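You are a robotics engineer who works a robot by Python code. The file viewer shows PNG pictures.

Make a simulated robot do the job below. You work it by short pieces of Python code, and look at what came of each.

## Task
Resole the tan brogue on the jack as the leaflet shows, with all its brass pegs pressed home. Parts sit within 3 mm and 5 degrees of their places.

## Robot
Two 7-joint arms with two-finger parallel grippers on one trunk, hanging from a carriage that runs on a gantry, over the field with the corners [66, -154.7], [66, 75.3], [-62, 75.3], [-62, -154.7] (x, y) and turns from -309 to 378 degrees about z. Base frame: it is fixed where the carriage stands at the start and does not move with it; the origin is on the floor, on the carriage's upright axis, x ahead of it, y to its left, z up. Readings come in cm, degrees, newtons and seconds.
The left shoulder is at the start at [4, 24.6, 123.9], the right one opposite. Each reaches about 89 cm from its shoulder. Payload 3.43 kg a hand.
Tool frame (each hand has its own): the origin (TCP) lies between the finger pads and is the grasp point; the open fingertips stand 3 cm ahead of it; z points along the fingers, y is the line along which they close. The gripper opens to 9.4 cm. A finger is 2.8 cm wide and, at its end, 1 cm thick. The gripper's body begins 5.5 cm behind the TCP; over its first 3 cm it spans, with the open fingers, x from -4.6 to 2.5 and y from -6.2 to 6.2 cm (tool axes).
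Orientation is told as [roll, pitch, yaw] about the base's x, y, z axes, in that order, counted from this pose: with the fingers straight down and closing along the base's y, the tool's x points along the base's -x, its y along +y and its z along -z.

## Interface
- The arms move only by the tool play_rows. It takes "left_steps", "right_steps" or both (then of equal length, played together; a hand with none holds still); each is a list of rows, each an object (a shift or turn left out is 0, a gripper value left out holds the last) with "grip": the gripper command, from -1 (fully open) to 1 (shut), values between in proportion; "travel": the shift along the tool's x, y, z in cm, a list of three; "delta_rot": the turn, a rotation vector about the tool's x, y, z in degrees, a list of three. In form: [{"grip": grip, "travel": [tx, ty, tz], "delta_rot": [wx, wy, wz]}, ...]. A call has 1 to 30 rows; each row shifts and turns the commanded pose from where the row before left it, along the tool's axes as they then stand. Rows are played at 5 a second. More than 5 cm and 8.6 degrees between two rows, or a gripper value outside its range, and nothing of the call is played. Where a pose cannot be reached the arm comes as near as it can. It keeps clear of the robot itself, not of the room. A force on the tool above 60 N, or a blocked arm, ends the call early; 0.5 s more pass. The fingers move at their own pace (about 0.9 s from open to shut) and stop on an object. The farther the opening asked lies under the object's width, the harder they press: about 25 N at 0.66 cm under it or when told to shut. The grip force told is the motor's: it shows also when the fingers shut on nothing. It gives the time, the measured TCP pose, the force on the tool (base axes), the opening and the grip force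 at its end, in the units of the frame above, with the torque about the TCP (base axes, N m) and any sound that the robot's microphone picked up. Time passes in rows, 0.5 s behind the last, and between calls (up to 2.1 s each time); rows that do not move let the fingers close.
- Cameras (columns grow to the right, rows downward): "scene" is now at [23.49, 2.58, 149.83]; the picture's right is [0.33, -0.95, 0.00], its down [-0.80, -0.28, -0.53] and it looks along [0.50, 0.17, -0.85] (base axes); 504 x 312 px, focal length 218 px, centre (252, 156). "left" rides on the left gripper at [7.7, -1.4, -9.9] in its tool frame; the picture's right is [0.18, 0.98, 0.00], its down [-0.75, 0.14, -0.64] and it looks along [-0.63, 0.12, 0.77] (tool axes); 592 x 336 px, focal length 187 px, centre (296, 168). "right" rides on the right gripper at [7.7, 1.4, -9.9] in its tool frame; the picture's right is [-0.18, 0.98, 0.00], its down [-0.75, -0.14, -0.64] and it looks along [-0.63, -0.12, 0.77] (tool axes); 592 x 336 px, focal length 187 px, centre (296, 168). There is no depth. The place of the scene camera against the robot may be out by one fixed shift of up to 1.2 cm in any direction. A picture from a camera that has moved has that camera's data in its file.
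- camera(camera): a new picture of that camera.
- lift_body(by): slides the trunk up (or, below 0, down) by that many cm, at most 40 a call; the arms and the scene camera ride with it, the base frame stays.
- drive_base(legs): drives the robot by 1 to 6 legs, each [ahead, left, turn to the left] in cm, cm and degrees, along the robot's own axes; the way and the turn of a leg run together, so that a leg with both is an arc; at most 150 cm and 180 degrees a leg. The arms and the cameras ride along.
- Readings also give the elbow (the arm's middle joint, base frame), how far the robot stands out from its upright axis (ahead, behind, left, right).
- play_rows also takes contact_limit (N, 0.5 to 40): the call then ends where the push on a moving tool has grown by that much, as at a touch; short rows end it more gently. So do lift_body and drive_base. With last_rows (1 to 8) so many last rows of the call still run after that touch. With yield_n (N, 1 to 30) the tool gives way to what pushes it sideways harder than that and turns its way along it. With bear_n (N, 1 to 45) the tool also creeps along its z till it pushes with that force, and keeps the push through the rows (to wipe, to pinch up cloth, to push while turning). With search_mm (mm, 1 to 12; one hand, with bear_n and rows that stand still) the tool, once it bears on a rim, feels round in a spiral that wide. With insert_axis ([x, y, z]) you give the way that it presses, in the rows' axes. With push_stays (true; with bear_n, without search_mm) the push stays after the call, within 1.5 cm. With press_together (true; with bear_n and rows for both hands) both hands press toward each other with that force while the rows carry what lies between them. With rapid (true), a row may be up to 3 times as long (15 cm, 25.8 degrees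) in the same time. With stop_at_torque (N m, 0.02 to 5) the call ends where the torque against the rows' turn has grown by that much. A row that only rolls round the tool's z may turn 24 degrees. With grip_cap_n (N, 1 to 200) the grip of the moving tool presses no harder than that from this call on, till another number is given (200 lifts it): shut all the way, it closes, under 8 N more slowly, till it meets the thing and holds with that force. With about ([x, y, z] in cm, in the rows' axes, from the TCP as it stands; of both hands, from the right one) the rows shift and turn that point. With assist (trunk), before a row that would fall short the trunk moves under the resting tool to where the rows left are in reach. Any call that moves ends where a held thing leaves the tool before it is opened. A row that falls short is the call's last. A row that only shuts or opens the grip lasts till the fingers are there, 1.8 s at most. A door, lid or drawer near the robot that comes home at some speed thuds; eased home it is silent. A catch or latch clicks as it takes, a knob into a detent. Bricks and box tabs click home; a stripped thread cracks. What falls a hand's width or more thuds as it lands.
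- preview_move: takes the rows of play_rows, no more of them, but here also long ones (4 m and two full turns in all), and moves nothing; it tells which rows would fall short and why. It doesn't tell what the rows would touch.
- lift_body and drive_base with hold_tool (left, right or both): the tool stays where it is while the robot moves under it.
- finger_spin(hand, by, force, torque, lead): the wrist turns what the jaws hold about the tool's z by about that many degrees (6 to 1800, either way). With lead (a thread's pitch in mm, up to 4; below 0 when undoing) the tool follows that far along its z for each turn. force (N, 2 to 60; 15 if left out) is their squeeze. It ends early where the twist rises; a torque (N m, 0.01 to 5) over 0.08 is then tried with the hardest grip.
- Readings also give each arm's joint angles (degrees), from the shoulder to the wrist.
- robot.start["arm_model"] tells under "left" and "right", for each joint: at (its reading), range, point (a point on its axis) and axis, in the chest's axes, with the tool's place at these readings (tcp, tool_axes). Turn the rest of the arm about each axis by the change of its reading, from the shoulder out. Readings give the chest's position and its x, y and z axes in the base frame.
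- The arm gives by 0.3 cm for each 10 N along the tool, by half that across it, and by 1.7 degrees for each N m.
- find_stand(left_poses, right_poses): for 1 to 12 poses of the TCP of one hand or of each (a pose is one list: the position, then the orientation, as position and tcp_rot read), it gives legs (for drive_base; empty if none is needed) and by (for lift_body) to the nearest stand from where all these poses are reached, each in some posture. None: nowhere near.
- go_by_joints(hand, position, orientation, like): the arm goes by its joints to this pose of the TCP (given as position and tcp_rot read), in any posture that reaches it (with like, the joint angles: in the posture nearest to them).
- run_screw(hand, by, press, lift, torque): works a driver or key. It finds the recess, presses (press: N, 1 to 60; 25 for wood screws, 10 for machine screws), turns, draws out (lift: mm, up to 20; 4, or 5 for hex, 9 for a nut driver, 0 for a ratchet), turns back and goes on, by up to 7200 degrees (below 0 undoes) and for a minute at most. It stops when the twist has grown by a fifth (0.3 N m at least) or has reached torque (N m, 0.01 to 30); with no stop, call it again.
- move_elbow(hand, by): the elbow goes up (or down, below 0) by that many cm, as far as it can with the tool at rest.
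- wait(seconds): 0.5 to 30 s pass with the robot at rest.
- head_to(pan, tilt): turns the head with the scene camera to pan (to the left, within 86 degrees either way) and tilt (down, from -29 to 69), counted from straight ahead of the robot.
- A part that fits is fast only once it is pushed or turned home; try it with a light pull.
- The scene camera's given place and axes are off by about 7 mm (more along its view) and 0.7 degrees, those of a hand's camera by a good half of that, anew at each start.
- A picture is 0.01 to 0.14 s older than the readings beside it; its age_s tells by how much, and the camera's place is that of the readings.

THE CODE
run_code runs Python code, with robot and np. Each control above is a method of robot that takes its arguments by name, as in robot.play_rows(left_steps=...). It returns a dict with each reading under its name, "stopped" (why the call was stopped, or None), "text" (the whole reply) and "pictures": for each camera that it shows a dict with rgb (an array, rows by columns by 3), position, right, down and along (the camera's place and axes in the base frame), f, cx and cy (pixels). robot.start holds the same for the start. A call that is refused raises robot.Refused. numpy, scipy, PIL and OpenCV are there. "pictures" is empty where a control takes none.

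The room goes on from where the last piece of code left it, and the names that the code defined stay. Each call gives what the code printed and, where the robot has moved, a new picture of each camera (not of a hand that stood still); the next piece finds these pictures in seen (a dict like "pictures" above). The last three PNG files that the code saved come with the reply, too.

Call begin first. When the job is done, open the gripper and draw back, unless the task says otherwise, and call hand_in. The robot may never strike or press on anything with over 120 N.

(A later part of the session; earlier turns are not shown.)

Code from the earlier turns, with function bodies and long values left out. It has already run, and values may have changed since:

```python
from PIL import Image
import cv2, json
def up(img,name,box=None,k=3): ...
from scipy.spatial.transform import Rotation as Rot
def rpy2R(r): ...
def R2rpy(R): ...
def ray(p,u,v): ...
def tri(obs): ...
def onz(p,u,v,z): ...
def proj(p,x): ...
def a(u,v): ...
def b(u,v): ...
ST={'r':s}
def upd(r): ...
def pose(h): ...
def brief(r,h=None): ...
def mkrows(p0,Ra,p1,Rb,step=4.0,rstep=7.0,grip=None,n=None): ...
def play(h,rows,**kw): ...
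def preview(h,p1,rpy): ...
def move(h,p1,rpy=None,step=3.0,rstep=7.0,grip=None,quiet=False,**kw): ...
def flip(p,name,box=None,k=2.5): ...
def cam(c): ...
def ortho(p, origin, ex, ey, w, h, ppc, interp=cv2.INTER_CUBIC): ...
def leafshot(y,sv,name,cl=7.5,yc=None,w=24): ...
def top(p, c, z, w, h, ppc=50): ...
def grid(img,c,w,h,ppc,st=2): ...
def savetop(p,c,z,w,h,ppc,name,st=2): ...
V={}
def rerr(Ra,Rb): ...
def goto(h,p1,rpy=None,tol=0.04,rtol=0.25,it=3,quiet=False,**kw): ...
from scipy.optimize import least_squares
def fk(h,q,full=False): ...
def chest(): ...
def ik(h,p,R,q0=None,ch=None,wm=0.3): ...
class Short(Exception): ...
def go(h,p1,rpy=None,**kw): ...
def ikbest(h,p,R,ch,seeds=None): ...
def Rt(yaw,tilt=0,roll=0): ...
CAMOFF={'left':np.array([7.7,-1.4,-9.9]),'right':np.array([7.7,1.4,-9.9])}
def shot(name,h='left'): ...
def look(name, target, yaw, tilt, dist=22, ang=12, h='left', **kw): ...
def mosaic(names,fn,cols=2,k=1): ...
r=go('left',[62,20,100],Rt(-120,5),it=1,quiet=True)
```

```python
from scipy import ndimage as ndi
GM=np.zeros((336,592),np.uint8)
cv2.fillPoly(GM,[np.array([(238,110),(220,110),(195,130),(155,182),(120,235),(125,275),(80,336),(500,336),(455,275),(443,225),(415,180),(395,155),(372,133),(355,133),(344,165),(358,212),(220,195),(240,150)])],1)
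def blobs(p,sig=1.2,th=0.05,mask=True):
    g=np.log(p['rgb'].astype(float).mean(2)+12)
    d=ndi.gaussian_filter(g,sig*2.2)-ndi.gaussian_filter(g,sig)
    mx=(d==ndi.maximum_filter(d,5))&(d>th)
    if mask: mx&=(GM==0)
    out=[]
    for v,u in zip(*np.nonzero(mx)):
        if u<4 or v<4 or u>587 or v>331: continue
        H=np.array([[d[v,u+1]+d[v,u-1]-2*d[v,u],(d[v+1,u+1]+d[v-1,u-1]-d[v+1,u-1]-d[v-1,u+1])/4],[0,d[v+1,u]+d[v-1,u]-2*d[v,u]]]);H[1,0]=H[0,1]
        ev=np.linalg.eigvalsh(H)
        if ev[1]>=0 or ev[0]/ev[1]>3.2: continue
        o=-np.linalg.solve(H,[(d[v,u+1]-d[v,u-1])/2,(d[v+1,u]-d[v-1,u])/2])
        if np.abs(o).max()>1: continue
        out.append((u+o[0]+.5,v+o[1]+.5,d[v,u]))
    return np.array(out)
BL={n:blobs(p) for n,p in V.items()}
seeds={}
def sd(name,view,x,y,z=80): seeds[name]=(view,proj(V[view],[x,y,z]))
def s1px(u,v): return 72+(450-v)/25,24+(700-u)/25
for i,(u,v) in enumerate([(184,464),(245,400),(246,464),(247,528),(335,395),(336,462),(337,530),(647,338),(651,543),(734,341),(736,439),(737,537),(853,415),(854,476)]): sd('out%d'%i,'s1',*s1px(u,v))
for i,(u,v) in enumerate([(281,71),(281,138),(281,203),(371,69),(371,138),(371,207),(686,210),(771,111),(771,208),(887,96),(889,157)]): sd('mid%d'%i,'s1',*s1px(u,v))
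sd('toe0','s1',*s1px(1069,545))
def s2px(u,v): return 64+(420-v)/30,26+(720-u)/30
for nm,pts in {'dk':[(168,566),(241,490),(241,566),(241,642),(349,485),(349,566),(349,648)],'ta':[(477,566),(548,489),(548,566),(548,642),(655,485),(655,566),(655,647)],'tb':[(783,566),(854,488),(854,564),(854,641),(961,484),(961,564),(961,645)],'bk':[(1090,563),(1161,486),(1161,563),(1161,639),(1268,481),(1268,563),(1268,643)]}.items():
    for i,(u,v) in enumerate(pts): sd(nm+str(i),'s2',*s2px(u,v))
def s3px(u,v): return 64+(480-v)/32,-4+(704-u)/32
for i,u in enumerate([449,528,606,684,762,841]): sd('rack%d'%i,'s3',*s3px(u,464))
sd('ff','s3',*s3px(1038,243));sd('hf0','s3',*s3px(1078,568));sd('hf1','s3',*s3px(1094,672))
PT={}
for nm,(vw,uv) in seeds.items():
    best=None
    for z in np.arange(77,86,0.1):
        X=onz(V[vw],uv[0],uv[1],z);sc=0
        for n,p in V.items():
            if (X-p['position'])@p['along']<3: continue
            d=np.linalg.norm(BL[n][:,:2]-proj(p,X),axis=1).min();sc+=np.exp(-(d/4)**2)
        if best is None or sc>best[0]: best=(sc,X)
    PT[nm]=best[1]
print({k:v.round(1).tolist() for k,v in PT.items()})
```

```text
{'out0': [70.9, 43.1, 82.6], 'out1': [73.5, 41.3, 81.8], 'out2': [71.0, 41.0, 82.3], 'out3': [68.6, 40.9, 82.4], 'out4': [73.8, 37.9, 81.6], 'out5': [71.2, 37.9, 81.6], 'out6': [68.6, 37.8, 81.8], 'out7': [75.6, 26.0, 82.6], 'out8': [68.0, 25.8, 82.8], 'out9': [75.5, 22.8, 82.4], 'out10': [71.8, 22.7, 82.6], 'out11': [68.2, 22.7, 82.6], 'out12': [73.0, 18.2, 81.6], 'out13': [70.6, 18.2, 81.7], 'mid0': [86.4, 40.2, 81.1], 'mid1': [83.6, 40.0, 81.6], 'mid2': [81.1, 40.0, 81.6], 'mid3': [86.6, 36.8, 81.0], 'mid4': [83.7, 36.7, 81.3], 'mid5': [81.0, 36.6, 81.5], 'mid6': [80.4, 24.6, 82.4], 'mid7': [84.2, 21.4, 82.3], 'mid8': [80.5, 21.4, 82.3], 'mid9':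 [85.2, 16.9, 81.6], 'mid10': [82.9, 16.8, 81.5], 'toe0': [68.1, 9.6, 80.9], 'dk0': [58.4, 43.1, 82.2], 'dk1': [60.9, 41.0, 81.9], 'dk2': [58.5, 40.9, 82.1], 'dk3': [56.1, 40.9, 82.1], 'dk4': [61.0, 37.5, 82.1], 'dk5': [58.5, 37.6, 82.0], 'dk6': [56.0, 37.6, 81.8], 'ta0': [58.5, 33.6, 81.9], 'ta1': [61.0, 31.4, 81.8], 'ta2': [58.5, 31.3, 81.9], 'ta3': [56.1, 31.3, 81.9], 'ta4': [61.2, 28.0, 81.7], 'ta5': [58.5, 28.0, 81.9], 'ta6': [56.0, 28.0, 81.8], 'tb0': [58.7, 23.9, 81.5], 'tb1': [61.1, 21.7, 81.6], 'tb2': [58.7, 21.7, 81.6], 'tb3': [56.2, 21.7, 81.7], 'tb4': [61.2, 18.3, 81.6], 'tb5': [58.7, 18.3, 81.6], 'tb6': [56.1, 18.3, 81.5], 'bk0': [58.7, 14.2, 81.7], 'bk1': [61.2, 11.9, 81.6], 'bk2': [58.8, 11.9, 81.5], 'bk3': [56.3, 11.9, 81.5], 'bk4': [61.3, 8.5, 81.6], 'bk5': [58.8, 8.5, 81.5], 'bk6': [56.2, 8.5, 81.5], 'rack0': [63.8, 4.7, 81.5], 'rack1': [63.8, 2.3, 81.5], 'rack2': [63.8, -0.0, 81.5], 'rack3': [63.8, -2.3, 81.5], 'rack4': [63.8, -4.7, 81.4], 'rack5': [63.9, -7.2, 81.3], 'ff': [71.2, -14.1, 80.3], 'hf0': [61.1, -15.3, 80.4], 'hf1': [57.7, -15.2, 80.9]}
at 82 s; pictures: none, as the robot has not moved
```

```python
CAL={'left':np.zeros(6),'right':np.zeros(6)};INT={'left':np.zeros(4),'right':np.zeros(4)}
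def corr(p,cal=None,intr=None,extra=None):
    h=p.get('hand','left')
    cal=CAL[h] if cal is None else cal; intr=INT[h] if intr is None else intr
    Rc=np.array([p['right'],p['down'],p['along']]).T
    u,_,vt=np.linalg.svd(Rc);Rc=u@vt
    pos=p['position']+Rc@cal[:3];Rn=Rc@Rot.from_rotvec(cal[3:],degrees=True).as_matrix()
    if extra is not None: pos=pos+extra[:3];Rn=Rot.from_rotvec(extra[3:],degrees=True).as_matrix()@Rn
    q=dict(p);q.update(position=pos,right=Rn[:,0],down=Rn[:,1],along=Rn[:,2],f=p['f']+intr[0],cx=p['cx']+intr[1],cy=p['cy']+intr[2],k1=intr[3]);return q
def projs(p,X):
    d=np.atleast_2d(X)-p['position'];z=d@p['along'];x=(d@p['right'])/z;y=(d@p['down'])/z
    k=1+p.get('k1',0)*(x*x+y*y)
    return np.c_[p['cx']+p['f']*x*k,p['cy']+p['f']*y*k],z
def associate(views,PT,rad):
    obs=[];names=list(PT);X=np.array([PT[k] for k in names])
    for n in views:
        uv,z=projs(corr(V[n]),X)
        for i in range(len(names)):
            if z[i]<3: continue
            d=np.linalg.norm(BL[n][:,:2]-uv[i],axis=1);j=d.argmin()
            if d[j]<rad: obs.append((n,names[i],BL[n][j,0],BL[n][j,1]))
    return obs
def ba(obs,PT,intr=False,perview=0,h='left'):
    names=sorted({o[1] for o in obs});ix={k:i for i,k in enumerate(names)};views=sorted({o[0] for o in obs})
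    G={n:(np.array([ix[o[1]] for o in obs if o[0]==n]),np.array([o[2:] for o in obs if o[0]==n])) for n in views}
    X0=np.array([PT[k] for k in names]);N=len(names)
    x0=np.r_[CAL[h],INT[h],X0.ravel(),np.zeros(6*len(views)) if perview else []]
    def f(x,split=False):
        X=x[10:10+3*N].reshape(-1,3);res=[]
        for k,n in enumerate(views):
            ex=x[10+3*N+6*k:16+3*N+6*k] if perview else None
            res.append((projs(corr(V[n],x[:6],x[6:10],ex),X[G[n][0]])[0]-G[n][1]))
        if split: return dict(zip(views,res))
        out=[np.concatenate(res).ravel(),x[:6]*0.1,x[6:10]*(np.array([.05,.05,.05,1]) if intr else 1000),(X-X0).ravel()*0.01]
        if perview: out.append(x[10+3*N:]*0.25/perview)
        return np.concatenate(out)
    o=least_squares(f,x0,loss='soft_l1',f_scale=0.5,max_nfev=30)
    return o.x,names,views,f(o.x,True)
views=list(V)
for rad in (5,2.5,1.5):
    obs=associate(views,PT,rad);x,names,vs,res=ba(obs,PT)
    CAL['left']=x[:6].copy()
    for i,k in enumerate(names):PT[k]=x[10+3*i:13+3*i].copy()
    print(len(obs),x[:10],np.sqrt(np.mean(np.concatenate(list(res.values()))**2)))
for n in vs: print(n,len(res[n]),res[n].mean(0),res[n].std(0))
x,names,vs,res=ba(obs,PT,intr=True);print(x[:10],np.sqrt(np.mean(np.concatenate(list(res.values()))**2)))
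```

```text
431 [ 0.02 -0.11 -0.51 -0.37 -0.18  0.09  0.    0.   -0.   -0.  ] 0.5031556686523847
458 [ 0.03 -0.09 -0.58 -0.39 -0.18  0.07  0.    0.   -0.   -0.  ] 0.45572772697888436
456 [ 0.03 -0.09 -0.57 -0.39 -0.18  0.07  0.    0.   -0.   -0.  ] 0.44945427423192164
c1 4 [ 0.42 -0.04] [0.19 0.1 ]
c10 17 [0.25 0.3 ] [0.23 0.37]
c11 26 [-0.54  0.57] [0.38 0.21]
c12 37 [ 0.04 -0.05] [0.2 0.2]
c2 9 [ 0.11 -0.15] [0.17 0.27]
c3 29 [-0.09 -0.1 ] [0.22 0.22]
c4 36 [ 0.42 -0.55] [0.29 0.45]
c5 41 [-0.15 -0.22] [0.42 0.2 ]
c6 33 [ 0.07 -0.38] [0.25 0.22]
c7 38 [0.4  0.17] [0.32 0.14]
c8 38 [-0.2  0.1] [0.17 0.2 ]
c9 22 [ 0.66 -0.05] [0.3  0.08]
s1 21 [-0.14  0.5 ] [0.18 0.37]
s2 52 [-0.5  -0.34] [0.21 0.26]
s3 48 [-0.12  0.71] [0.25 0.42]
s4 5 [0.27 0.59] [0.22 0.16]
[ 0.14 -0.08 -0.76 -0.4  -0.16  0.08  1.44  0.92  0.01 -0.  ] 0.4234620864783371
at 82 s; pictures: none, as the robot has not moved
```

```python
x,names,vs,res=ba(obs,PT,intr=True,perview=np.array([.07,.07,.07,.1,.1,.1]*len(vs)).mean())
print(np.round(x[:10],3),np.sqrt(np.mean(np.concatenate(list(res.values()))**2)))
N=len(names)
for k,n in enumerate(vs):
    p=V[n];ex=x[10+3*N+6*k:16+3*N+6*k]
    d=(p['tcp']+p['R']@CAMOFF['left']-p['position']) if 'tcp' in p else None
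    print(n,len(res[n]),res[n].std(0),ex,d)
x2,names,vs,res=ba(obs,PT,intr=False,perview=0.08)
print(np.round(x2[:10],3),np.sqrt(np.mean(np.concatenate(list(res.values()))**2)))
for i,k in enumerate(names): print(k,x2[10+3*i:13+3*i],sum(o[1]==k for o in obs),end=' | ')
```

```text
[ 0.02 -0.05 -0.43 -0.18 -0.17  0.04  0.51 -0.09  0.36  0.  ] 0.11510179145540671
c1 4 [0.1  0.04] [ 0.03  0.03 -0.01  0.01 -0.   -0.01] [-0.07 -0.02 -0.19]
c10 17 [0.29 0.09] [-0.06  0.01  0.04  0.08  0.02 -0.06] [-0.01  0.09  0.04]
c11 26 [0.12 0.08] [ 0.04  0.1  -0.02  0.04 -0.02  0.06] [-0.02  0.29 -0.08]
c12 37 [0.12 0.09] [ 0.01  0.   -0.01 -0.01  0.04  0.03] [-0.03  0.05 -0.07]
c2 9 [0.07 0.05] [ 0.01  0.02 -0.02  0.02 -0.   -0.05] [ 0.03  0.01 -0.06]
c3 29 [0.12 0.12] [-0.06 -0.   -0.07 -0.01 -0.05  0.03] [ 0.01 -0.12 -0.04]
c4 36 [0.08 0.06] [ 0.01  0.09  0.03  0.04 -0.   -0.05] [0.11 0.08 0.02]
c5 41 [0.07 0.1 ] [-0.04 -0.05 -0.06  0.02  0.04 -0.01] [-0.06  0.02 -0.09]
c6 33 [0.07 0.13] [-0.13  0.04  0.01 -0.    0.01  0.01] [-0.19  0.11 -0.03]
c7 38 [0.1 0.1] [ 0.01 -0.06  0.09  0.02  0.   -0.04] [ 0.05 -0.05  0.06]
c8 38 [0.11 0.11] [-0.02  0.02  0.01 -0.02 -0.01 -0.05] [-0.13  0.12  0.05]
c9 22 [0.09 0.11] [ 0.02 -0.08  0.03 -0.04 -0.01  0.01] [-0.06 -0.13 -0.07]
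s1 21 [0.06 0.1 ] [ 0.05  0.01 -0.01 -0.04 -0.02  0.07] None
s2 52 [0.11 0.17] [-0.06 -0.05 -0.02 -0.09 -0.    0.  ] None
s3 48 [0.12 0.15] [ 0.12 -0.02  0.04 -0.02  0.01  0.05] None
s4 5 [0.05 0.05] [ 0.04 -0.04 -0.01 -0.02 -0.02 -0.02] None
[ 0.03 -0.08 -0.3  -0.08 -0.17  0.04  0.   -0.    0.    0.  ] 0.1155090491136855
bk0 [58.53 13.92 81.65] 10 | bk1 [60.99 11.66 81.64] 9 | bk2 [58.54 11.65 81.62] 9 | bk3 [56.09 11.65 81.62] 9 | bk4 [61.15  8.25 81.64] 10 | bk5 [58.55  8.25 81.66] 9 | bk6 [55.95  8.26 81.65] 10 | dk0 [58.47 43.34 81.61] 5 | dk1 [60.93 41.03 81.56] 7 | dk2 [58.48 41.04 81.58] 6 | dk3 [56.03 41.02 81.57] 6 | dk4 [61.09 37.64 81.5 ] 6 | dk5 [58.49 37.64 81.5 ] 6 | dk6 [55.88 37.63 81.47] 5 | ff [ 70.99 -14.07  80.77] 8 | hf0 [ 60.97 -15.35  80.76] 11 | hf1 [ 57.61 -15.25  81.31] 9 | mid0 [86.06 39.99 81.47] 6 | mid1 [83.61 40.01 81.46] 5 | mid10 [82.73 16.73 81.8 ] 3 | mid2 [81.17 39.99 81.44] 4 | mid3 [86.25 36.61 81.32] 7 | mid4 [83.63 36.6  81.37] 4 | mid5 [80.99 36.57 81.42] 4 | mid6 [80.16 24.48 82.8 ] 7 | mid7 [83.96 21.27 82.63] 6 | mid8 [80.39 21.28 82.61] 6 | mid9 [84.46 16.78 82.4 ] 3 | out0 [70.99 43.6  81.68] 4 | out1 [73.49 41.35 81.62] 4 | out10 [71.72 22.65 82.74] 8 | out11 [68.12 22.58 82.72] 10 | out12 [72.86 18.11 81.75] 6 | out13 [70.58 18.06 81.73] 7 | out2 [71.04 41.32 81.62] 3 | out3 [68.6  41.27 81.6 ] 4 | out4 [73.7  37.96 81.51] 5 | out5 [71.11 37.93 81.5 ] 5 | out6 [68.5  37.87 81.53] 5 | out7 [75.42 25.89 82.91] 7 | out8 [67.88 25.76 82.92] 10 | out9 [75.38 22.71 82.7 ] 6 | rack0 [63.69  4.56 81.73] 10 | rack1 [63.7   2.21 81.73] 10 | rack2 [63.7  -0.13 81.74] 9 | rack3 [63.72 -2.47 81.75] 8 | rack4 [63.72 -4.82 81.76] 10 | rack5 [63.73 -7.16 81.75] 11 | ta0 [58.5  33.53 81.52] 6 | ta1 [60.95 31.25 81.49] 7 | ta2 [58.5  31.24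 81.49] 6 | ta3 [56.05 31.24 81.49] 6 | ta4 [61.1  27.85 81.5 ] 8 | ta5 [58.51 27.84 81.51] 6 | ta6 [55.89 27.84 81.48] 5 | tb0 [58.51 23.74 81.51] 11 | tb1 [60.96 21.45 81.49] 11 | tb2 [58.51 21.44 81.52] 11 | tb3 [56.07 21.44 81.49] 8 | tb4 [61.12 18.05 81.49] 11 | tb5 [58.52 18.04 81.51] 11 | tb6 [55.93 18.04 81.51] 9 | toe0 [67.98  9.6  81.18] 8 |
at 82 s; pictures: none, as the robot has not moved
```

```python
CAL['left']=x2[:6].copy()
for i,k in enumerate(names):PT[k]=x2[10+3*i:13+3*i].copy()
CMD={h:pose(h) for h in ('left','right')}
def resync(h): CMD[h]=pose(h)
def applyrows(h,rows):
    p,R=CMD[h];p=p.copy()
    for row in rows:
        p=p+R@np.array(row.get('travel',[0,0,0]),float);R=R@Rot.from_rotvec(row.get('delta_rot',[0,0,0]),degrees=True).as_matrix()
    CMD[h]=(p,R)
def mv(h,p1=None,R1=None,step=3.0,rstep=7.0,grip=None,n=None,check=True,settle=1,quiet=False,**kw):
    p0,Ra=CMD[h];Rb=Ra if R1 is None else R1;p1=p0 if p1 is None else np.array(p1,float)
    rows=mkrows(p0,Ra,p1,Rb,step,rstep,grip,n)
    if check:
        pr=rows if len(rows)<=30 else mkrows(p0,Ra,p1,Rb,n=30)
        t=robot.preview_move(**{h+'_steps':pr})['text']
        if 'every row is in reach' not in t: raise Short(t)
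    if not kw: rows=rows+[{'travel':[0,0,0]}]*settle
    while rows:
        r=play(h,rows[:30],**kw)
        if r['stopped']: resync(h);break
        applyrows(h,rows[:30]);rows=rows[30:]
    e=pose(h)[0]-CMD[h][0]
    if not quiet or r['stopped'] or np.linalg.norm(e)>0.45: brief(r,h);print('    cmd',CMD[h][0],'meas-cmd',e,'rot err',round(rerr(pose(h)[1],CMD[h][1]),2),'q',r[h+'_joint angles'])
    return r
def shot(name,h='left'):
    r=robot.camera(camera=h);p=r['pictures'][h]
    p=dict(p);p['tcp'],p['R']=pose(h);p['cmd']=CMD[h];p['hand']=h;p['q']=ST['r'][h+'_joint angles'];p['chest']=chest();V[name]=p;BL[name]=blobs(p);return p
def look(name,target,yaw,tilt,dist=22,ang=12,h='left',roll=0,**kw):
    R=Rt(yaw,tilt,roll);d=R@np.array([-np.sin(np.radians(ang)),0.1*(1 if h=='left' else -1),np.cos(np.radians(ang))]);d/=np.linalg.norm(d)
    t=np.array(target,float)-d*dist-R@CAMOFF[h]
    r=mv(h,t,R,settle=3,**kw)
    return shot(name,h)
mv('left',[62,24,102],Rt(-180,0))
mv('left',[62,24,102],Rt(-90,0))
look('d1',(60,24,81.5),-90,-35,24,ang=8)
look('d2',(60,24,81.5),-90,35,26,ang=20)
look('d3',(62,26,81.5),-90,0,24,roll=25)
look('d4',(62,26,81.5),-90,0,24,roll=-20)
mosaic(['d1','d2','d3','d4'],'a.png')
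```

```text
left t 84.9 pos [61.97, 24.08, 102.04] rot [0.0, 0.1, -179.7] F [0.8, 0.7, 0.2] T [0.02, 0.02, -0.04] w 9.38 g 0.2 stop None
    cmd [ 62.  24. 102.] meas-cmd [-0.03  0.08  0.04] rot err 0.32 q [91.0, 86.2, -102.2, 111.5, -79.4, -4.1, -65.0]
left t 88.0 pos [61.96, 24.14, 101.92] rot [0.2, 0.1, -90.1] F [-1.7, 0.6, 0.1] T [0.0, -0.02, -0.02] w 9.38 g 0.0 stop None
    cmd [ 62.  24. 102.] meas-cmd [-0.04  0.14 -0.08] rot err 0.25 q [85.3, 86.4, -96.5, 111.6, -79.6, -4.5, 24.6]
left t 89.9 pos [58.86, 28.26, 95.29] rot [0.2, -35.1, -90.3] F [-1.5, -0.6, -0.4] T [-0.01, 0.0, -0.01] w 9.38 g 0.1 stop None
    cmd [59.01 28.3  95.27] meas-cmd [-0.15 -0.04  0.02] rot err 0.27 q [73.4, 86.8, -103.8, 82.9, -61.9, 37.7, -4.2]
left t 92.8 pos [58.77, 16.86, 93.97] rot [-0.1, 34.9, -89.7] F [0.1, 0.9, 0.0] T [0.0, 0.05, 0.02] w 9.38 g 0.1 stop None
    cmd [58.81 16.68 93.96] meas-cmd [-0.04  0.18  0.01] rot err 0.38 q [94.7, 45.1, -137.9, 119.1, -84.1, -27.4, 80.2]
left t 95.0 pos [55.51, 23.32, 93.31] rot [24.9, 0.1, -89.8] F [0.4, 0.4, -0.7] T [0.0, -0.01, -0.03] w 9.38 g 0.0 stop None
    cmd [55.42 23.27 93.28] meas-cmd [0.09 0.05 0.03] rot err 0.25 q [83.4, 107.9, -124.6, 125.3, -27.1, -22.9, 0.1]
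left t 97.1 pos [65.47, 23.3, 94.33] rot [-19.9, -0.1, -90.0] F [0.3, 0.6, 0.3] T [0.01, 0.02, -0.02] w 9.38 g 0.1 stop None
    cmd [65.67 23.27 94.49] meas-cmd [-0.2   0.03 -0.16] rot err 0.14 q [90.4, 59.6, -120.7, 82.5, -78.4, 11.7, 21.2]
at 97 s; pictures: scene, left, a.png
```

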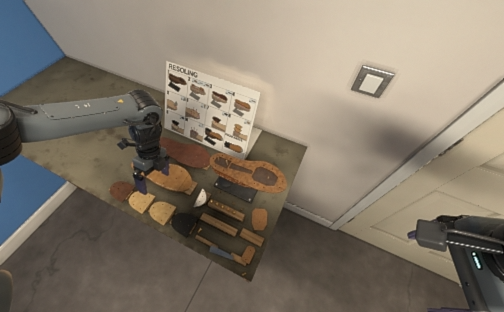

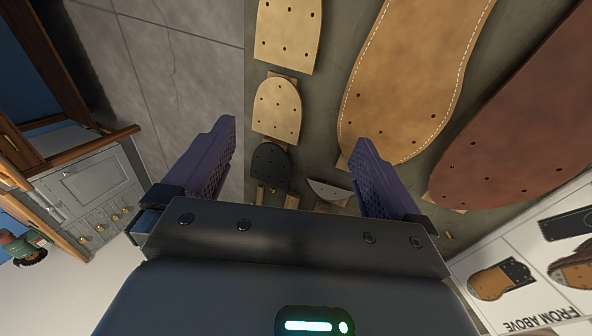

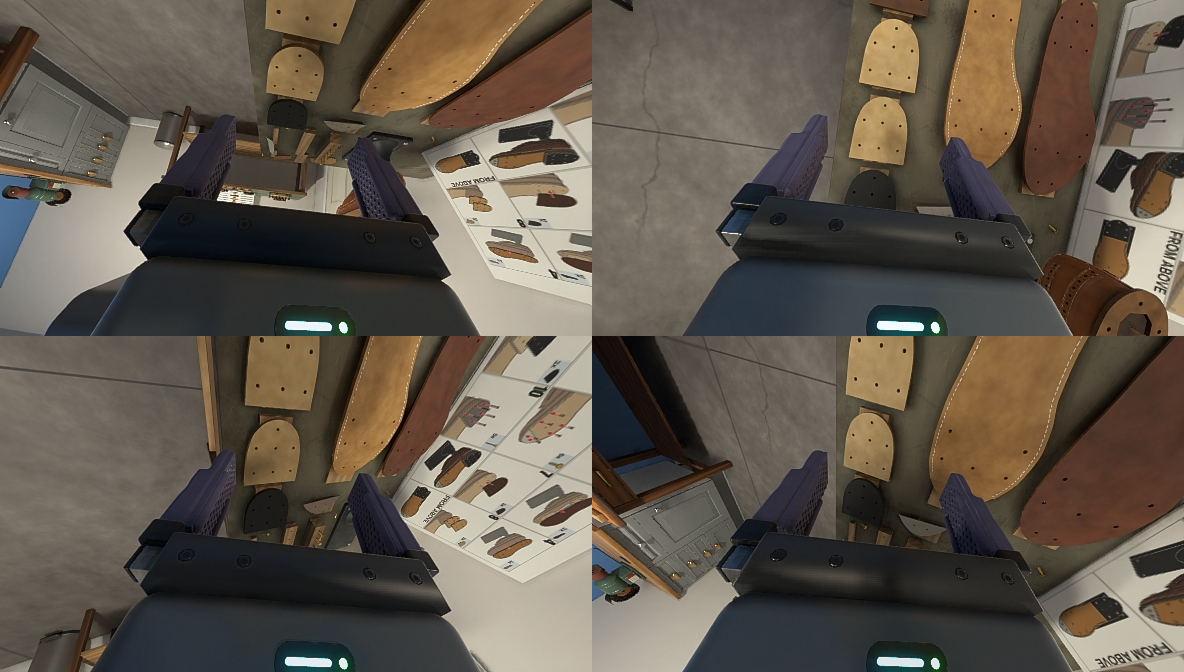

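```python
mv('left',[68,18,108],Rt(-90,0),quiet=True)
mv('left',[80,2,108],Rt(-90,5),quiet=True)
look('e1',(82,3,96),-90,10,21)
look('e2',(82,-5,96),-90,10,21)
look('e3',(82,-13,96),-90,10,20)
look('e4',(82,-13,96),-45,0,20)
look('e5',(82,-4,96),-35,-5,21)
look('e6',(82,4,96),-35,-5,21)
mosaic(['e1','e2','e3','e4','e5','e6'],'a.png')
savetop(V['e2'],(82,-4),96,34,14,42,'b.png')
```

```text
left t 101.5 pos [81.45, -1.83, 105.89] rot [-0.2, 9.9, -89.8] F [0.0, 0.2, -0.3] T [0.0, 0.01, -0.01] w 9.38 g 0.0 stop None
    cmd [ 81.31  -2.13 105.8 ] meas-cmd [0.14 0.3  0.09] rot err 0.32 q [106.5, 24.5, -122.4, 85.0, -74.8, 12.0, 57.7]
left t 102.8 pos [81.35, -9.97, 105.91] rot [-0.1, 9.9, -89.8] F [1.1, 0.2, 0.7] T [-0.01, -0.01, -0.01] w 9.38 g 0.1 stop None
    cmd [ 81.31 -10.13 105.8 ] meas-cmd [0.04 0.16 0.11] rot err 0.26 q [106.5, 13.2, -123.2, 81.5, -72.8, 16.4, 65.5]
left t 104.1 pos [81.5, -18.31, 105.1] rot [-0.2, 9.9, -89.8] F [0.7, 0.1, 0.1] T [0.02, -0.01, -0.03] w 9.38 g 0.1 stop None
    cmd [ 81.41 -18.17 104.8 ] meas-cmd [ 0.09 -0.14  0.3 ] rot err 0.32 q [103.3, 0.7, -121.9, 71.0, -73.7, 19.4, 68.3]
left t 106.2 pos [84.02, -15.71, 105.52] rot [0.0, 0.0, -45.0] F [-0.3, 0.8, -0.8] T [0.05, -0.03, 0.02] w 9.38 g 0.0 stop None
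    cmd [ 84.1  -15.94 105.57] meas-cmd [-0.08  0.23 -0.05] rot err 0.0 q [101.1, 10.9, -115.1, 71.5, -71.4, 17.6, 105.9]
left t 107.7 pos [83.7, -5.72, 107.02] rot [-0.2, -5.1, -35.1] F [0.6, 0.1, -0.2] T [-0.01, -0.03, 0.01] w 9.38 g 0.0 stop None
    cmd [ 83.59  -5.96 106.79] meas-cmd [0.11 0.24 0.23] rot err 0.25 q [102.4, 29.5, -113.1, 85.0, -69.0, 10.6, 110.7]
left t 109.0 pos [83.55, 2.24, 106.96] rot [-0.2, -5.1, -35.1] F [0.6, 0.4, -0.2] T [0.0, -0.01, 0.03] w 9.38 g 0.1 stop None
    cmd [ 83.59   2.04 106.79] meas-cmd [-0.04  0.2   0.17] rot err 0.25 q [104.0, 38.4, -115.9, 85.6, -68.6, 11.3, 102.3]
at 109 s; pictures: scene, left, a.png, b.png
```

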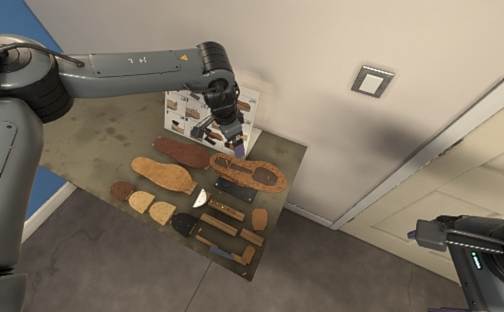

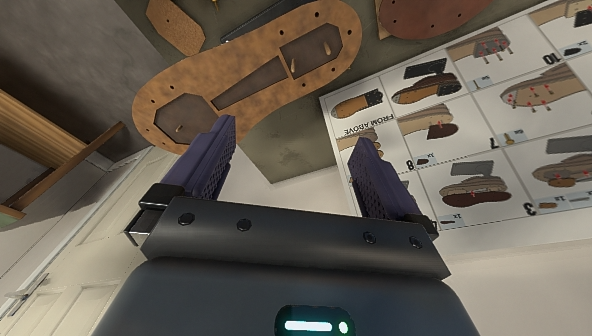

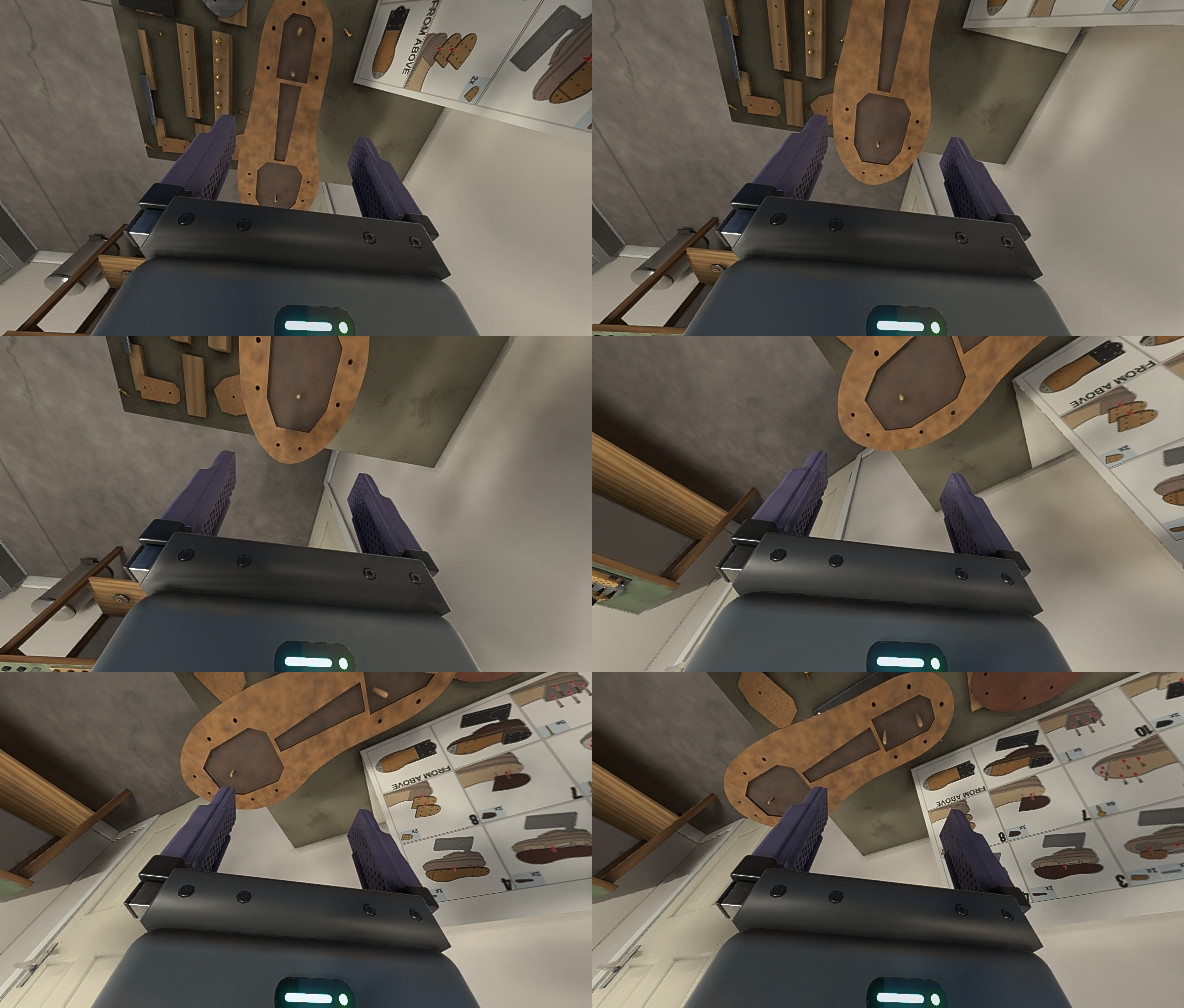

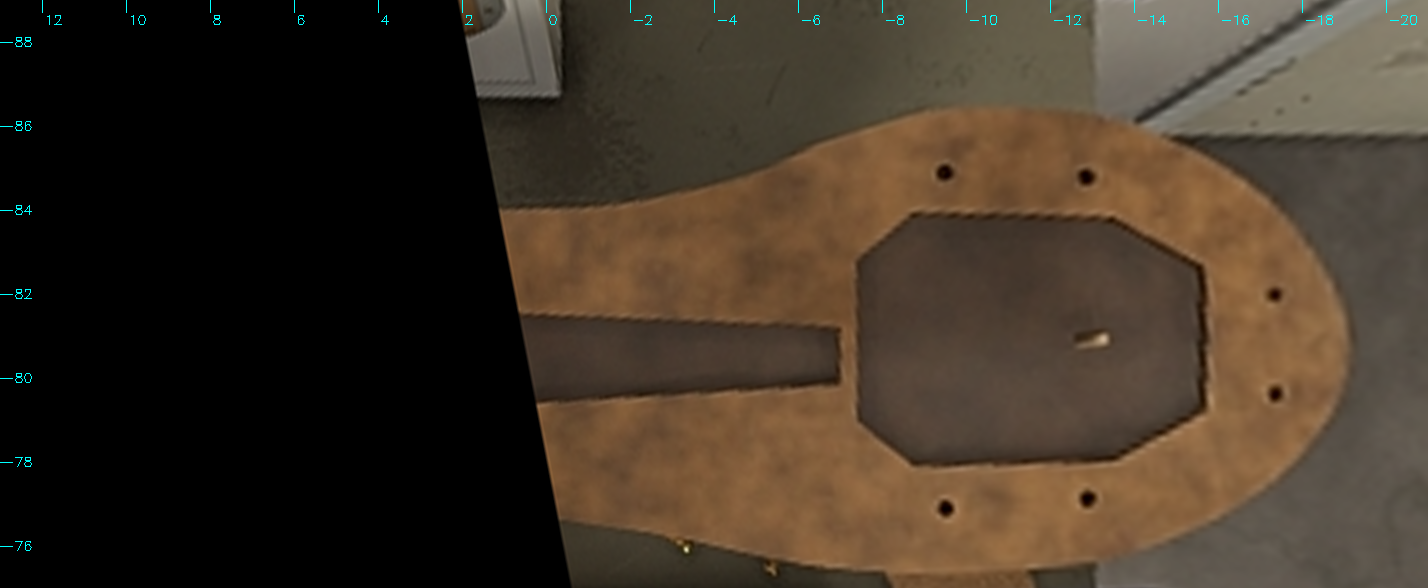

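```python
look('e7',(81,-3,96),-150,5,21,quiet=True)
look('e8',(81,-11,96),-170,5,21,quiet=True)
look('e9',(81,0,96),-120,25,22,ang=22,quiet=True)
Image.fromarray(np.vstack([grid(top(corr(V[n]),(81,-4),96,34,13,40),(81,-4),34,13,40) for n in ('e1','e7')])).save('a.png')
```

```text
at 117 s; pictures: scene, left, a.png
```

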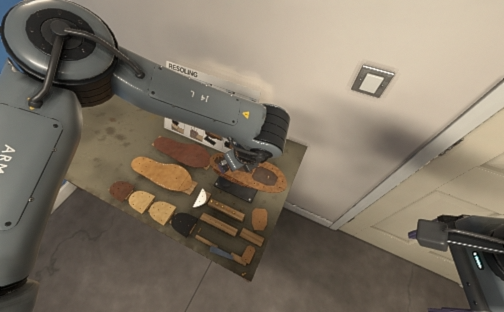

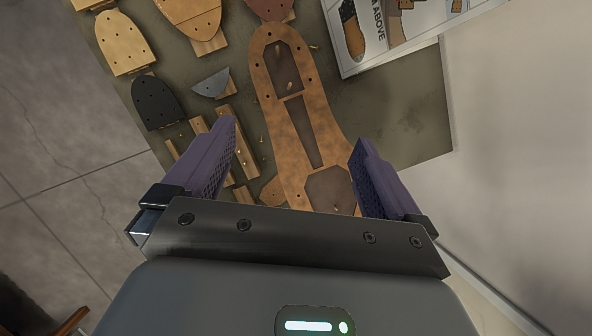

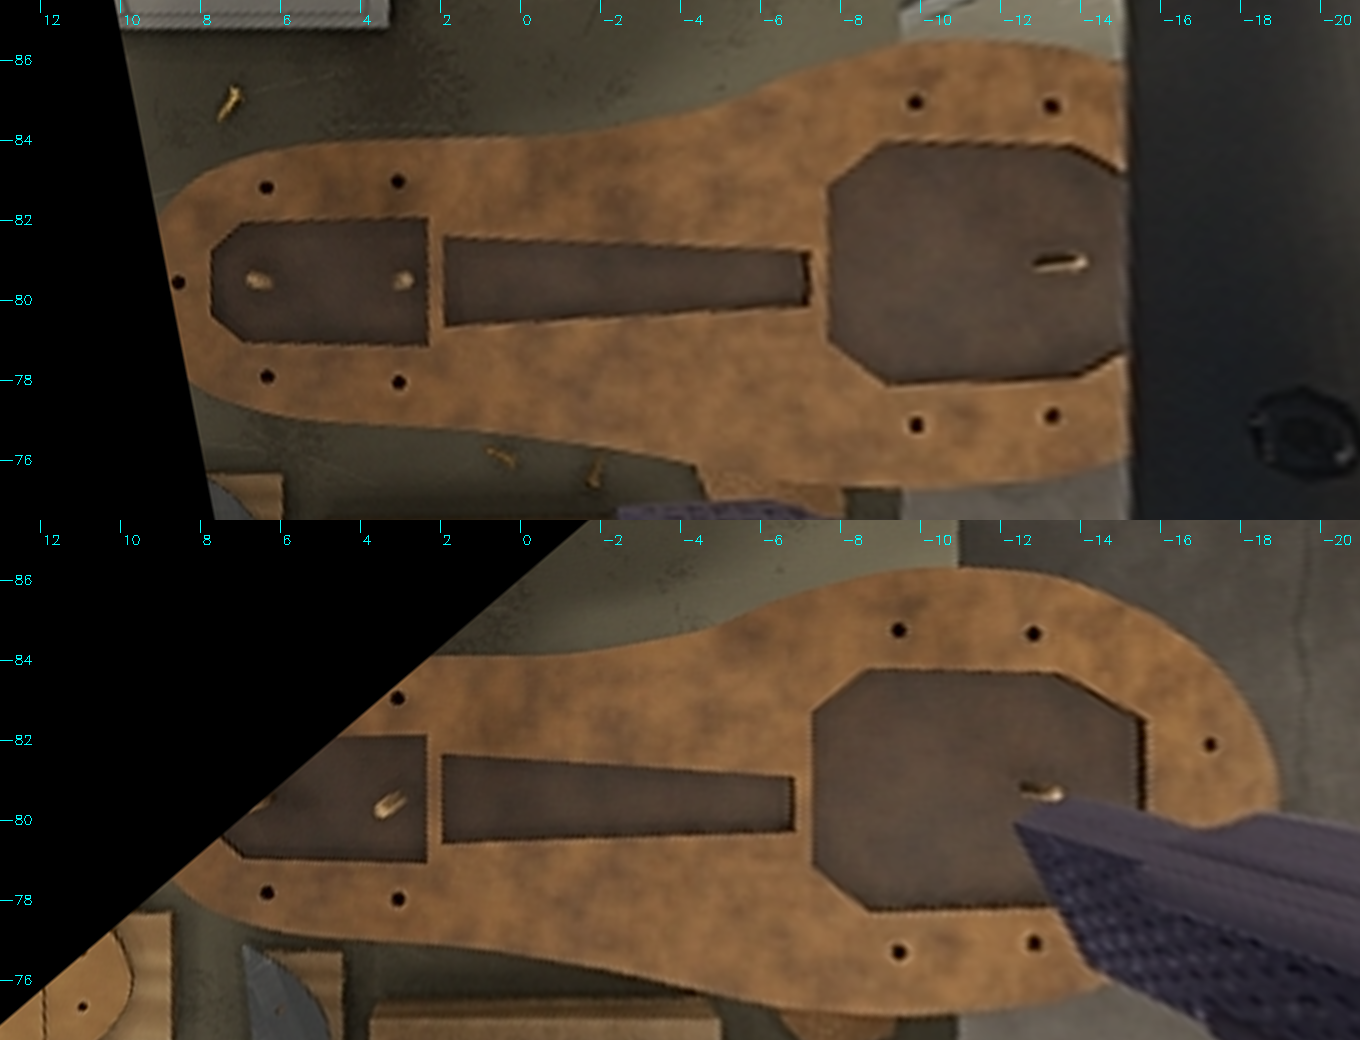

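```python
def sweep(vw,X0,zs,views,sg=2):
    pv=corr(V[vw]);uv=proj(pv,X0);best=None
    C={n:corr(V[n]) for n in views}
    for z in zs:
        X=onz(pv,uv[0],uv[1],z);sc=0
        for n in views:
            if (X-C[n]['position'])@C[n]['along']<3: continue
            d=np.linalg.norm(BL[n][:,:2]-proj(C[n],X),axis=1).min();sc+=np.exp(-(d/sg)**2)
        if best is None or sc>best[0]: best=(sc,X)
    return best[1]
ev=[n for n in V if n[0]=='e']
def e1px(u,v): return [81+(260-v)/40,-4+(680-u)/40,96]
for k,uv in {'H0':(178,283),'H1':(266,187),'H2':(267,377),'H3':(398,181),'H4':(399,382),'S0':(916,102),'S1':(916,425),'S2':(1051,106),'S3':(1052,416)}.items():
    PT[k]=sweep('e1',e1px(*uv),np.arange(93,99,.05),ev)
for k,uv in {'S4':(1275,294),'S5':(1275,394)}.items():
    PT[k]=sweep('e2',[82+(294-uv[1])/42,-4+(714-uv[0])/42,96],np.arange(93,99,.05),ev)
PT['toe1']=sweep('s1',[*s1px(1064,486),80],np.arange(79,83,.05),[n for n in V if n[0] in 'cd'])
from scipy.sparse import lil_matrix
def avgcam(p):
    # camera pose from the TCP reading, averaged with the picture's own pose
    if 'tcp' not in p: return p
    Rc=np.array([p['right'],p['down'],p['along']]).T
    h=p['hand'];R2=p['R']@RCAM[h];pos2=p['tcp']+p['R']@CAMOFF[h]
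    Rm=Rot.from_matrix([Rc,R2]).mean(weights=[.6,.4]).as_matrix()
    q=dict(p);q.update(position=(p['position']+pos2)/2,right=Rm[:,0],down=Rm[:,1],along=Rm[:,2]);return q
RCAM={'left':Rot.from_matrix([p['R'].T@np.array([p['right'],p['down'],p['along']]).T for p in V.values() if 'tcp' in p]).mean().as_matrix()}
print(RCAM['left'].T.round(4).tolist(),np.mean([p['R'].T@(p['position']-p['tcp']) for p in V.values() if 'tcp' in p],0))
def ba2(obs,PT,sp=0.055,sr=0.09,intr=False,h='left'):
    names=sorted({o[1] for o in obs});ix={k:i for i,k in enumerate(names)};views=sorted({o[0] for o in obs})
    G={n:(np.array([ix[o[1]] for o in obs if o[0]==n]),np.array([o[2:] for o in obs if o[0]==n])) for n in views}
    A={n:avgcam(V[n]) for n in views}
    X0=np.array([PT[k] for k in names]);N=len(names);M=len(views)
    x0=np.r_[CAL[h],INT[h],X0.ravel(),np.zeros(6*M)]
    w=np.tile(np.r_[[.15/sp]*3,[.15/sr]*3],M)
    def f(x,split=False):
        X=x[10:10+3*N].reshape(-1,3);res=[]
        for k,n in enumerate(views):
            res.append((projs(corr(A[n],x[:6],x[6:10],x[10+3*N+6*k:16+3*N+6*k]),X[G[n][0]])[0]-G[n][1]))
        if split: return dict(zip(views,res))
        return np.concatenate([np.concatenate(res).ravel(),x[:6]*0.15/0.4,x[6:10]*(np.array([.05,.05,.05,1]) if intr else 1000),(X-X0).ravel()*0.02,x[10+3*N:]*w])
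    nr=len(f(x0));Sp=lil_matrix((nr,len(x0)),dtype=int);r0=0
    for k,n in enumerate(views):
        for i in G[n][0]:
            Sp[r0:r0+2,:10]=1;Sp[r0:r0+2,10+3*i:13+3*i]=1;Sp[r0:r0+2,10+3*N+6*k:16+3*N+6*k]=1;r0+=2
    for j in range(len(x0)): Sp[r0+j,j]=1
    from scipy.optimize._numdiff import approx_derivative,group_columns
    grp=group_columns(Sp);x=x0.copy()
    for it in range(8):
        r=f(x);J=approx_derivative(f,x,method='2-point',abs_step=1e-5,sparsity=(Sp,grp)).toarray()
        W=np.ones(nr);W[:r0]=1/np.sqrt(1+(r[:r0]/0.3)**2)
        Hs=(J*W[:,None]).T@(J*W[:,None]);x=x-np.linalg.solve(Hs,(J*W[:,None]).T@(r*W))
    cov=np.linalg.inv(Hs)*0.15**2
    return x,names,views,f(x,True),np.sqrt(np.diag(cov))
for rad in (3,1.8):
    obs=associate(list(V),PT,rad);x,names,vs,res,sd_=ba2(obs,PT)
    CAL['left']=x[:6].copy();N=len(names)
    for i,k in enumerate(names):PT[k]=x[10+3*i:13+3*i].copy()
    print(len(obs),x[:6].round(3).tolist(),sd_[:6].round(3).tolist(),np.median(np.abs(np.concatenate(list(res.values())))))
VC={}
for k,n in enumerate(vs):
    VC[n]=corr(avgcam(V[n]),extra=x[10+3*N+6*k:16+3*N+6*k])
def cam2tool(q):
    h=q.get('hand','left');Rn=np.array([q['right'],q['down'],q['along']]).T
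    Rc=Rn@Rot.from_rotvec(CAL[h][3:],degrees=True).as_matrix().T;R=Rc@RCAM[h].T
    return q['position']-Rc@CAL[h][:3]-R@CAMOFF[h],R
for n in vs:
    if 'cmd' in V[n]:
        p,R=cam2tool(VC[n]);print(n,len(res[n]),'vis-cmd',p-V[n]['cmd'][0],Rot.from_matrix(R@V[n]['cmd'][1].T).as_rotvec(degrees=True),' read-vis',V[n]['tcp']-p)
for i,k in enumerate(names):
    if k[0] in 'HS' or k[:3] in('toe','out','mid') or k in('ff','hf0','hf1','tb0','rack0'): print(k,PT[k],sd_[10+3*i:13+3*i],sum(o[1]==k for o in obs))
```

```text
[[0.1837, 0.983, 0.0002], [-0.7538, 0.141, -0.6418], [-0.6309, 0.1178, 0.7668]] [ 7.75 -1.45 -9.94]
766 [0.017, -0.18, -0.168, -0.079, -0.213, 0.112] [0.013, 0.031, 0.045, 0.023, 0.028, 0.032] 0.04655103642960512
747 [0.017, -0.182, -0.162, -0.078, -0.215, 0.116] [0.013, 0.031, 0.045, 0.024, 0.028, 0.032] 0.04608943438158519
d1 22 vis-cmd [-0.18  0.09 -0.  ] [-0.07 -0.22 -0.11]  read-vis [ 0.03 -0.13  0.02]
d2 39 vis-cmd [-0.15  0.14  0.11] [-0.07  0.01  0.19]  read-vis [ 0.11  0.05 -0.1 ]
d3 32 vis-cmd [-0.05  0.13  0.05] [0.1  0.11 0.23]  read-vis [ 0.15 -0.08 -0.02]
d4 31 vis-cmd [-0.19  0.11 -0.15] [-0.08 -0.18  0.02]  read-vis [-0.01 -0.07 -0.  ]
e1 15 vis-cmd [0.1  0.29 0.19] [-0.11  0.18  0.23]  read-vis [ 0.04  0.01 -0.09]
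e2 12 vis-cmd [-0.03  0.19  0.11] [-0.1   0.14  0.22]  read-vis [ 0.07 -0.03  0.  ]
e3 9 vis-cmd [ 0.1  -0.08  0.31] [-0.07  0.14  0.21]  read-vis [-0.01 -0.06 -0.01]
e4 4 vis-cmd [-0.05  0.17  0.07] [-0.06 -0.06  0.01]  read-vis [-0.03  0.05 -0.11]
e5 7 vis-cmd [0.04 0.15 0.19] [-0.29  0.07 -0.12]  read-vis [0.07 0.09 0.04]
e6 10 vis-cmd [-0.05  0.14  0.16] [-0.22 -0.04 -0.15]  read-vis [0.01 0.06 0.01]
e7 32 vis-cmd [-0.02  0.12  0.03] [ 0.03 -0.09  0.15]  read-vis [-0.04 -0.08  0.  ]
e8 39 vis-cmd [-0.07  0.19  0.13] [0.11 0.   0.12]  read-vis [ 0.14 -0.07  0.01]
e9 26 vis-cmd [-0.14  0.15  0.18] [-0.03 -0.21  0.12]  read-vis [-0.04  0.02 -0.04]
H0 [80.47  8.78 94.97] [0.02 0.02 0.05] 6
H1 [82.91  6.49 95.03] [0.02 0.02 0.05] 6
H2 [78.01  6.48 95.02] [0.02 0.02 0.05] 9
H3 [83.05  3.08 95.11] [0.02 0.02 0.05] 7
H4 [77.86  3.08 95.1 ] [0.02 0.02 0.05] 6
S0 [84.57 -8.92 97.14] [0.02 0.02 0.05] 9
S1 [77.03 -8.92 97.13] [0.02 0.02 0.05] 12
S2 [ 84.47 -12.12  97.1 ] [0.02 0.02 0.05] 10
S3 [ 77.22 -12.13  97.1 ] [0.02 0.02 0.05] 11
S4 [ 81.88 -16.72  96.56] [0.02 0.02 0.05] 8
S5 [ 79.57 -16.73  96.55] [0.02 0.02 0.06] 8
ff [ 70.96 -14.1   80.53] [0.02 0.03 0.06] 11
hf0 [ 60.92 -15.36  80.52] [0.02 0.02 0.06] 13
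hf1 [ 57.56 -15.27  81.07] [0.02 0.03 0.06] 13
mid0 [86.1  40.   81.27] [0.04 0.03 0.06] 7
mid1 [83.65 40.03 81.26] [0.04 0.03 0.06] 6
mid10 [82.75 16.73 81.58] [0.02 0.02 0.05] 8
mid2 [81.22 40.02 81.23] [0.04 0.03 0.06] 4
mid3 [86.29 36.62 81.13] [0.04 0.03 0.06] 9
mid4 [83.67 36.61 81.17] [0.04 0.03 0.06] 5
mid5 [81.03 36.59 81.2 ] [0.03 0.03 0.06] 5
mid6 [80.2  24.5  82.58] [0.02 0.02 0.05] 11
mid7 [83.99 21.29 82.4 ] [0.03 0.02 0.05] 10
mid8 [80.37 21.3  82.42] [0.03 0.02 0.06] 9
mid9 [84.94 16.74 81.67] [0.08 0.03 0.08] 4
out0 [71.02 43.64 81.49] [0.03 0.04 0.07] 4
out1 [73.52 41.39 81.42] [0.03 0.04 0.08] 3
out10 [71.74 22.67 82.52] [0.02 0.02 0.05] 13
out11 [68.13 22.6  82.5 ] [0.02 0.02 0.05] 15
out12 [72.88 18.12 81.5 ] [0.02 0.02 0.05] 10
out13 [70.58 18.08 81.52] [0.02 0.02 0.05] 12
out2 [71.07 41.35 81.43] [0.03 0.04 0.08] 3
out3 [68.63 41.31 81.41] [0.03 0.03 0.07] 4
out4 [73.73 37.99 81.31] [0.03 0.03 0.06] 5
out5 [71.14 37.96 81.3 ] [0.03 0.03 0.06] 5
out6 [68.53 37.91 81.33] [0.02 0.03 0.06] 6
out7 [75.44 25.91 82.71] [0.02 0.02 0.05] 11
out8 [67.89 25.79 82.72] [0.02 0.02 0.05] 14
out9 [75.4  22.73 82.5 ] [0.02 0.02 0.05] 11
rack0 [63.68  4.57 81.52] [0.02 0.02 0.05] 12
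tb0 [58.52 23.78 81.31] [0.02 0.02 0.05] 17
toe0 [67.98  9.62 80.97] [0.02 0.02 0.05] 12
toe1 [70.29  9.86 81.07] [0.02 0.02 0.06] 4
at 117 s; pictures: none, as the robot has not moved
```

```python
CAMOFF['left']=np.array([7.7,-1.4,-9.9])
mv('left',[66,-2,108],Rt(-90,0),quiet=True)
mv('left',[60,-30,108],Rt(-90,0),quiet=True)
def grip(h,g,n=1,**kw):
    r=play(h,[{'grip':float(g)}]*n,**kw);return r
FV={}
for g in (-1,-0.3,0.4,0.8,1):
    r=grip('left',g);r=upd(robot.wait(seconds=0.5));p=cam('left');FV[g]=(p,r['left_grip_width']);print(g,r['left_grip_width'],r['left_grasp_force'])
ims=[np.array(Image.fromarray(FV[g][0]['rgb']).crop((180,90,420,220)).resize((720,390),Image.LANCZOS)) for g in (-1,-0.3,0.4,1)]
ims=[np.clip(255*(i/255.)**0.7,0,255).astype('u1') for i in ims]
mosaic(ims,'a.png')
```

```text
-1 9.38 0.0
-0.3 6.09 0.1
0.4 2.83 0.1
0.8 1.01 0.1
1 0.0 18.8
at 127 s; pictures: scene, left, a.png
```

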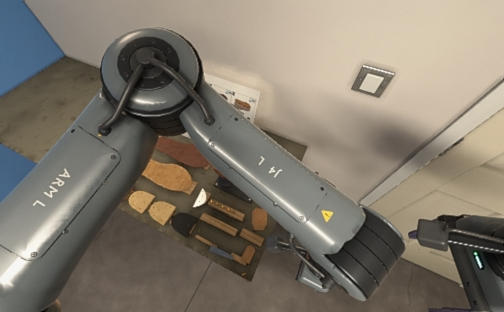

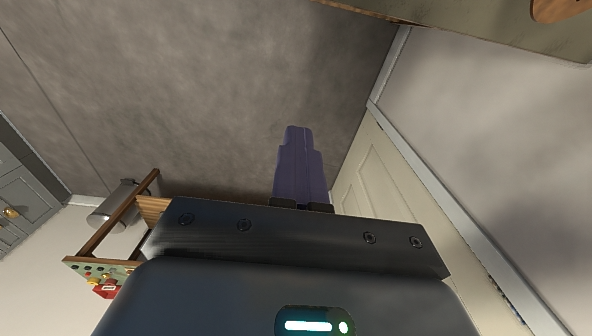

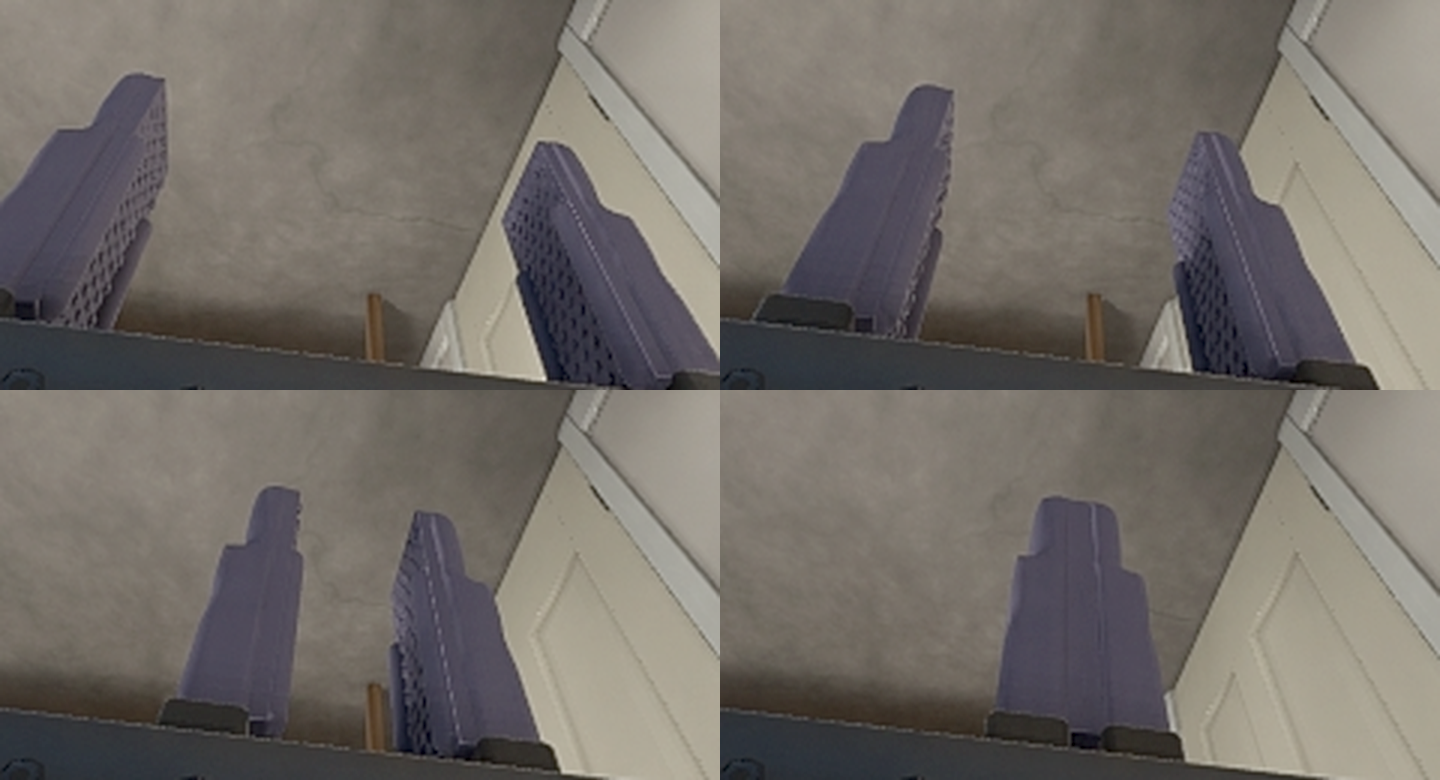

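```python
def toolcam(h='left'):
    R=RCAM[h];return corr({'position':CAMOFF[h],'right':R[:,0],'down':R[:,1],'along':R[:,2],'f':187.,'cx':296.,'cy':168.,'hand':h})
TC=toolcam();print(TC['position'])
def onplane(p,u,v,pt,n):
    o,d=ray(p,u,v);return o+d*((np.array(pt)-o)@n)/(d@n)
for nm,(u,v),y in [('L front',(165,78),-4.69),('R front',(538,143),4.69),('L rear',(167,183),-4.69),('R rear',(503,222),4.69),('L front6',(954-720,91),-3.045),('R front6',(1199-720,133),3.045),('R rear6',(1168-720,212),3.045),('R front 3',(416,511-390),1.415),('R rear 3',(391,588-390),1.415)]:
    print(nm,onplane(TC,180+u/3,90+v/3,[0,y,0],np.array([0,1,0.])))
q=dict(TC);q['rgb']=FV[-1][0]['rgb']
im=np.hstack([ortho(q,[0,y,0],[1,0,0],[0,0,1],6,10,70) for y in (-4.69,4.69)])
im=np.clip(255*(im/255.)**0.6,0,255).astype('u1')
for o in (210,630):
    for xx in (-1.4,0,1.4): cv2.line(im,(int(o+xx*70),0),(int(o+xx*70),700),(0,255,0),1)
for zz in (0,3): cv2.line(im,(0,350+zz*70),(840,350+zz*70),(0,255,0),1)
Image.fromarray(im).save('a.png')
```

```text
[ 7.94 -1.43 -9.91]
L front [ 1.53 -4.69  2.65]
R front [1.47 4.69 2.63]
L rear [-1.46 -4.69  2.55]
R rear [-1.11  4.69  2.55]
L front6 [ 1.57 -3.04  2.51]
R front6 [1.56 3.04 2.46]
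R rear6 [-1.05  3.04  2.55]
R front 3 [1.59 1.42 2.48]
R rear 3 [-1.03  1.41  2.79]
at 127 s; pictures: a.png
```

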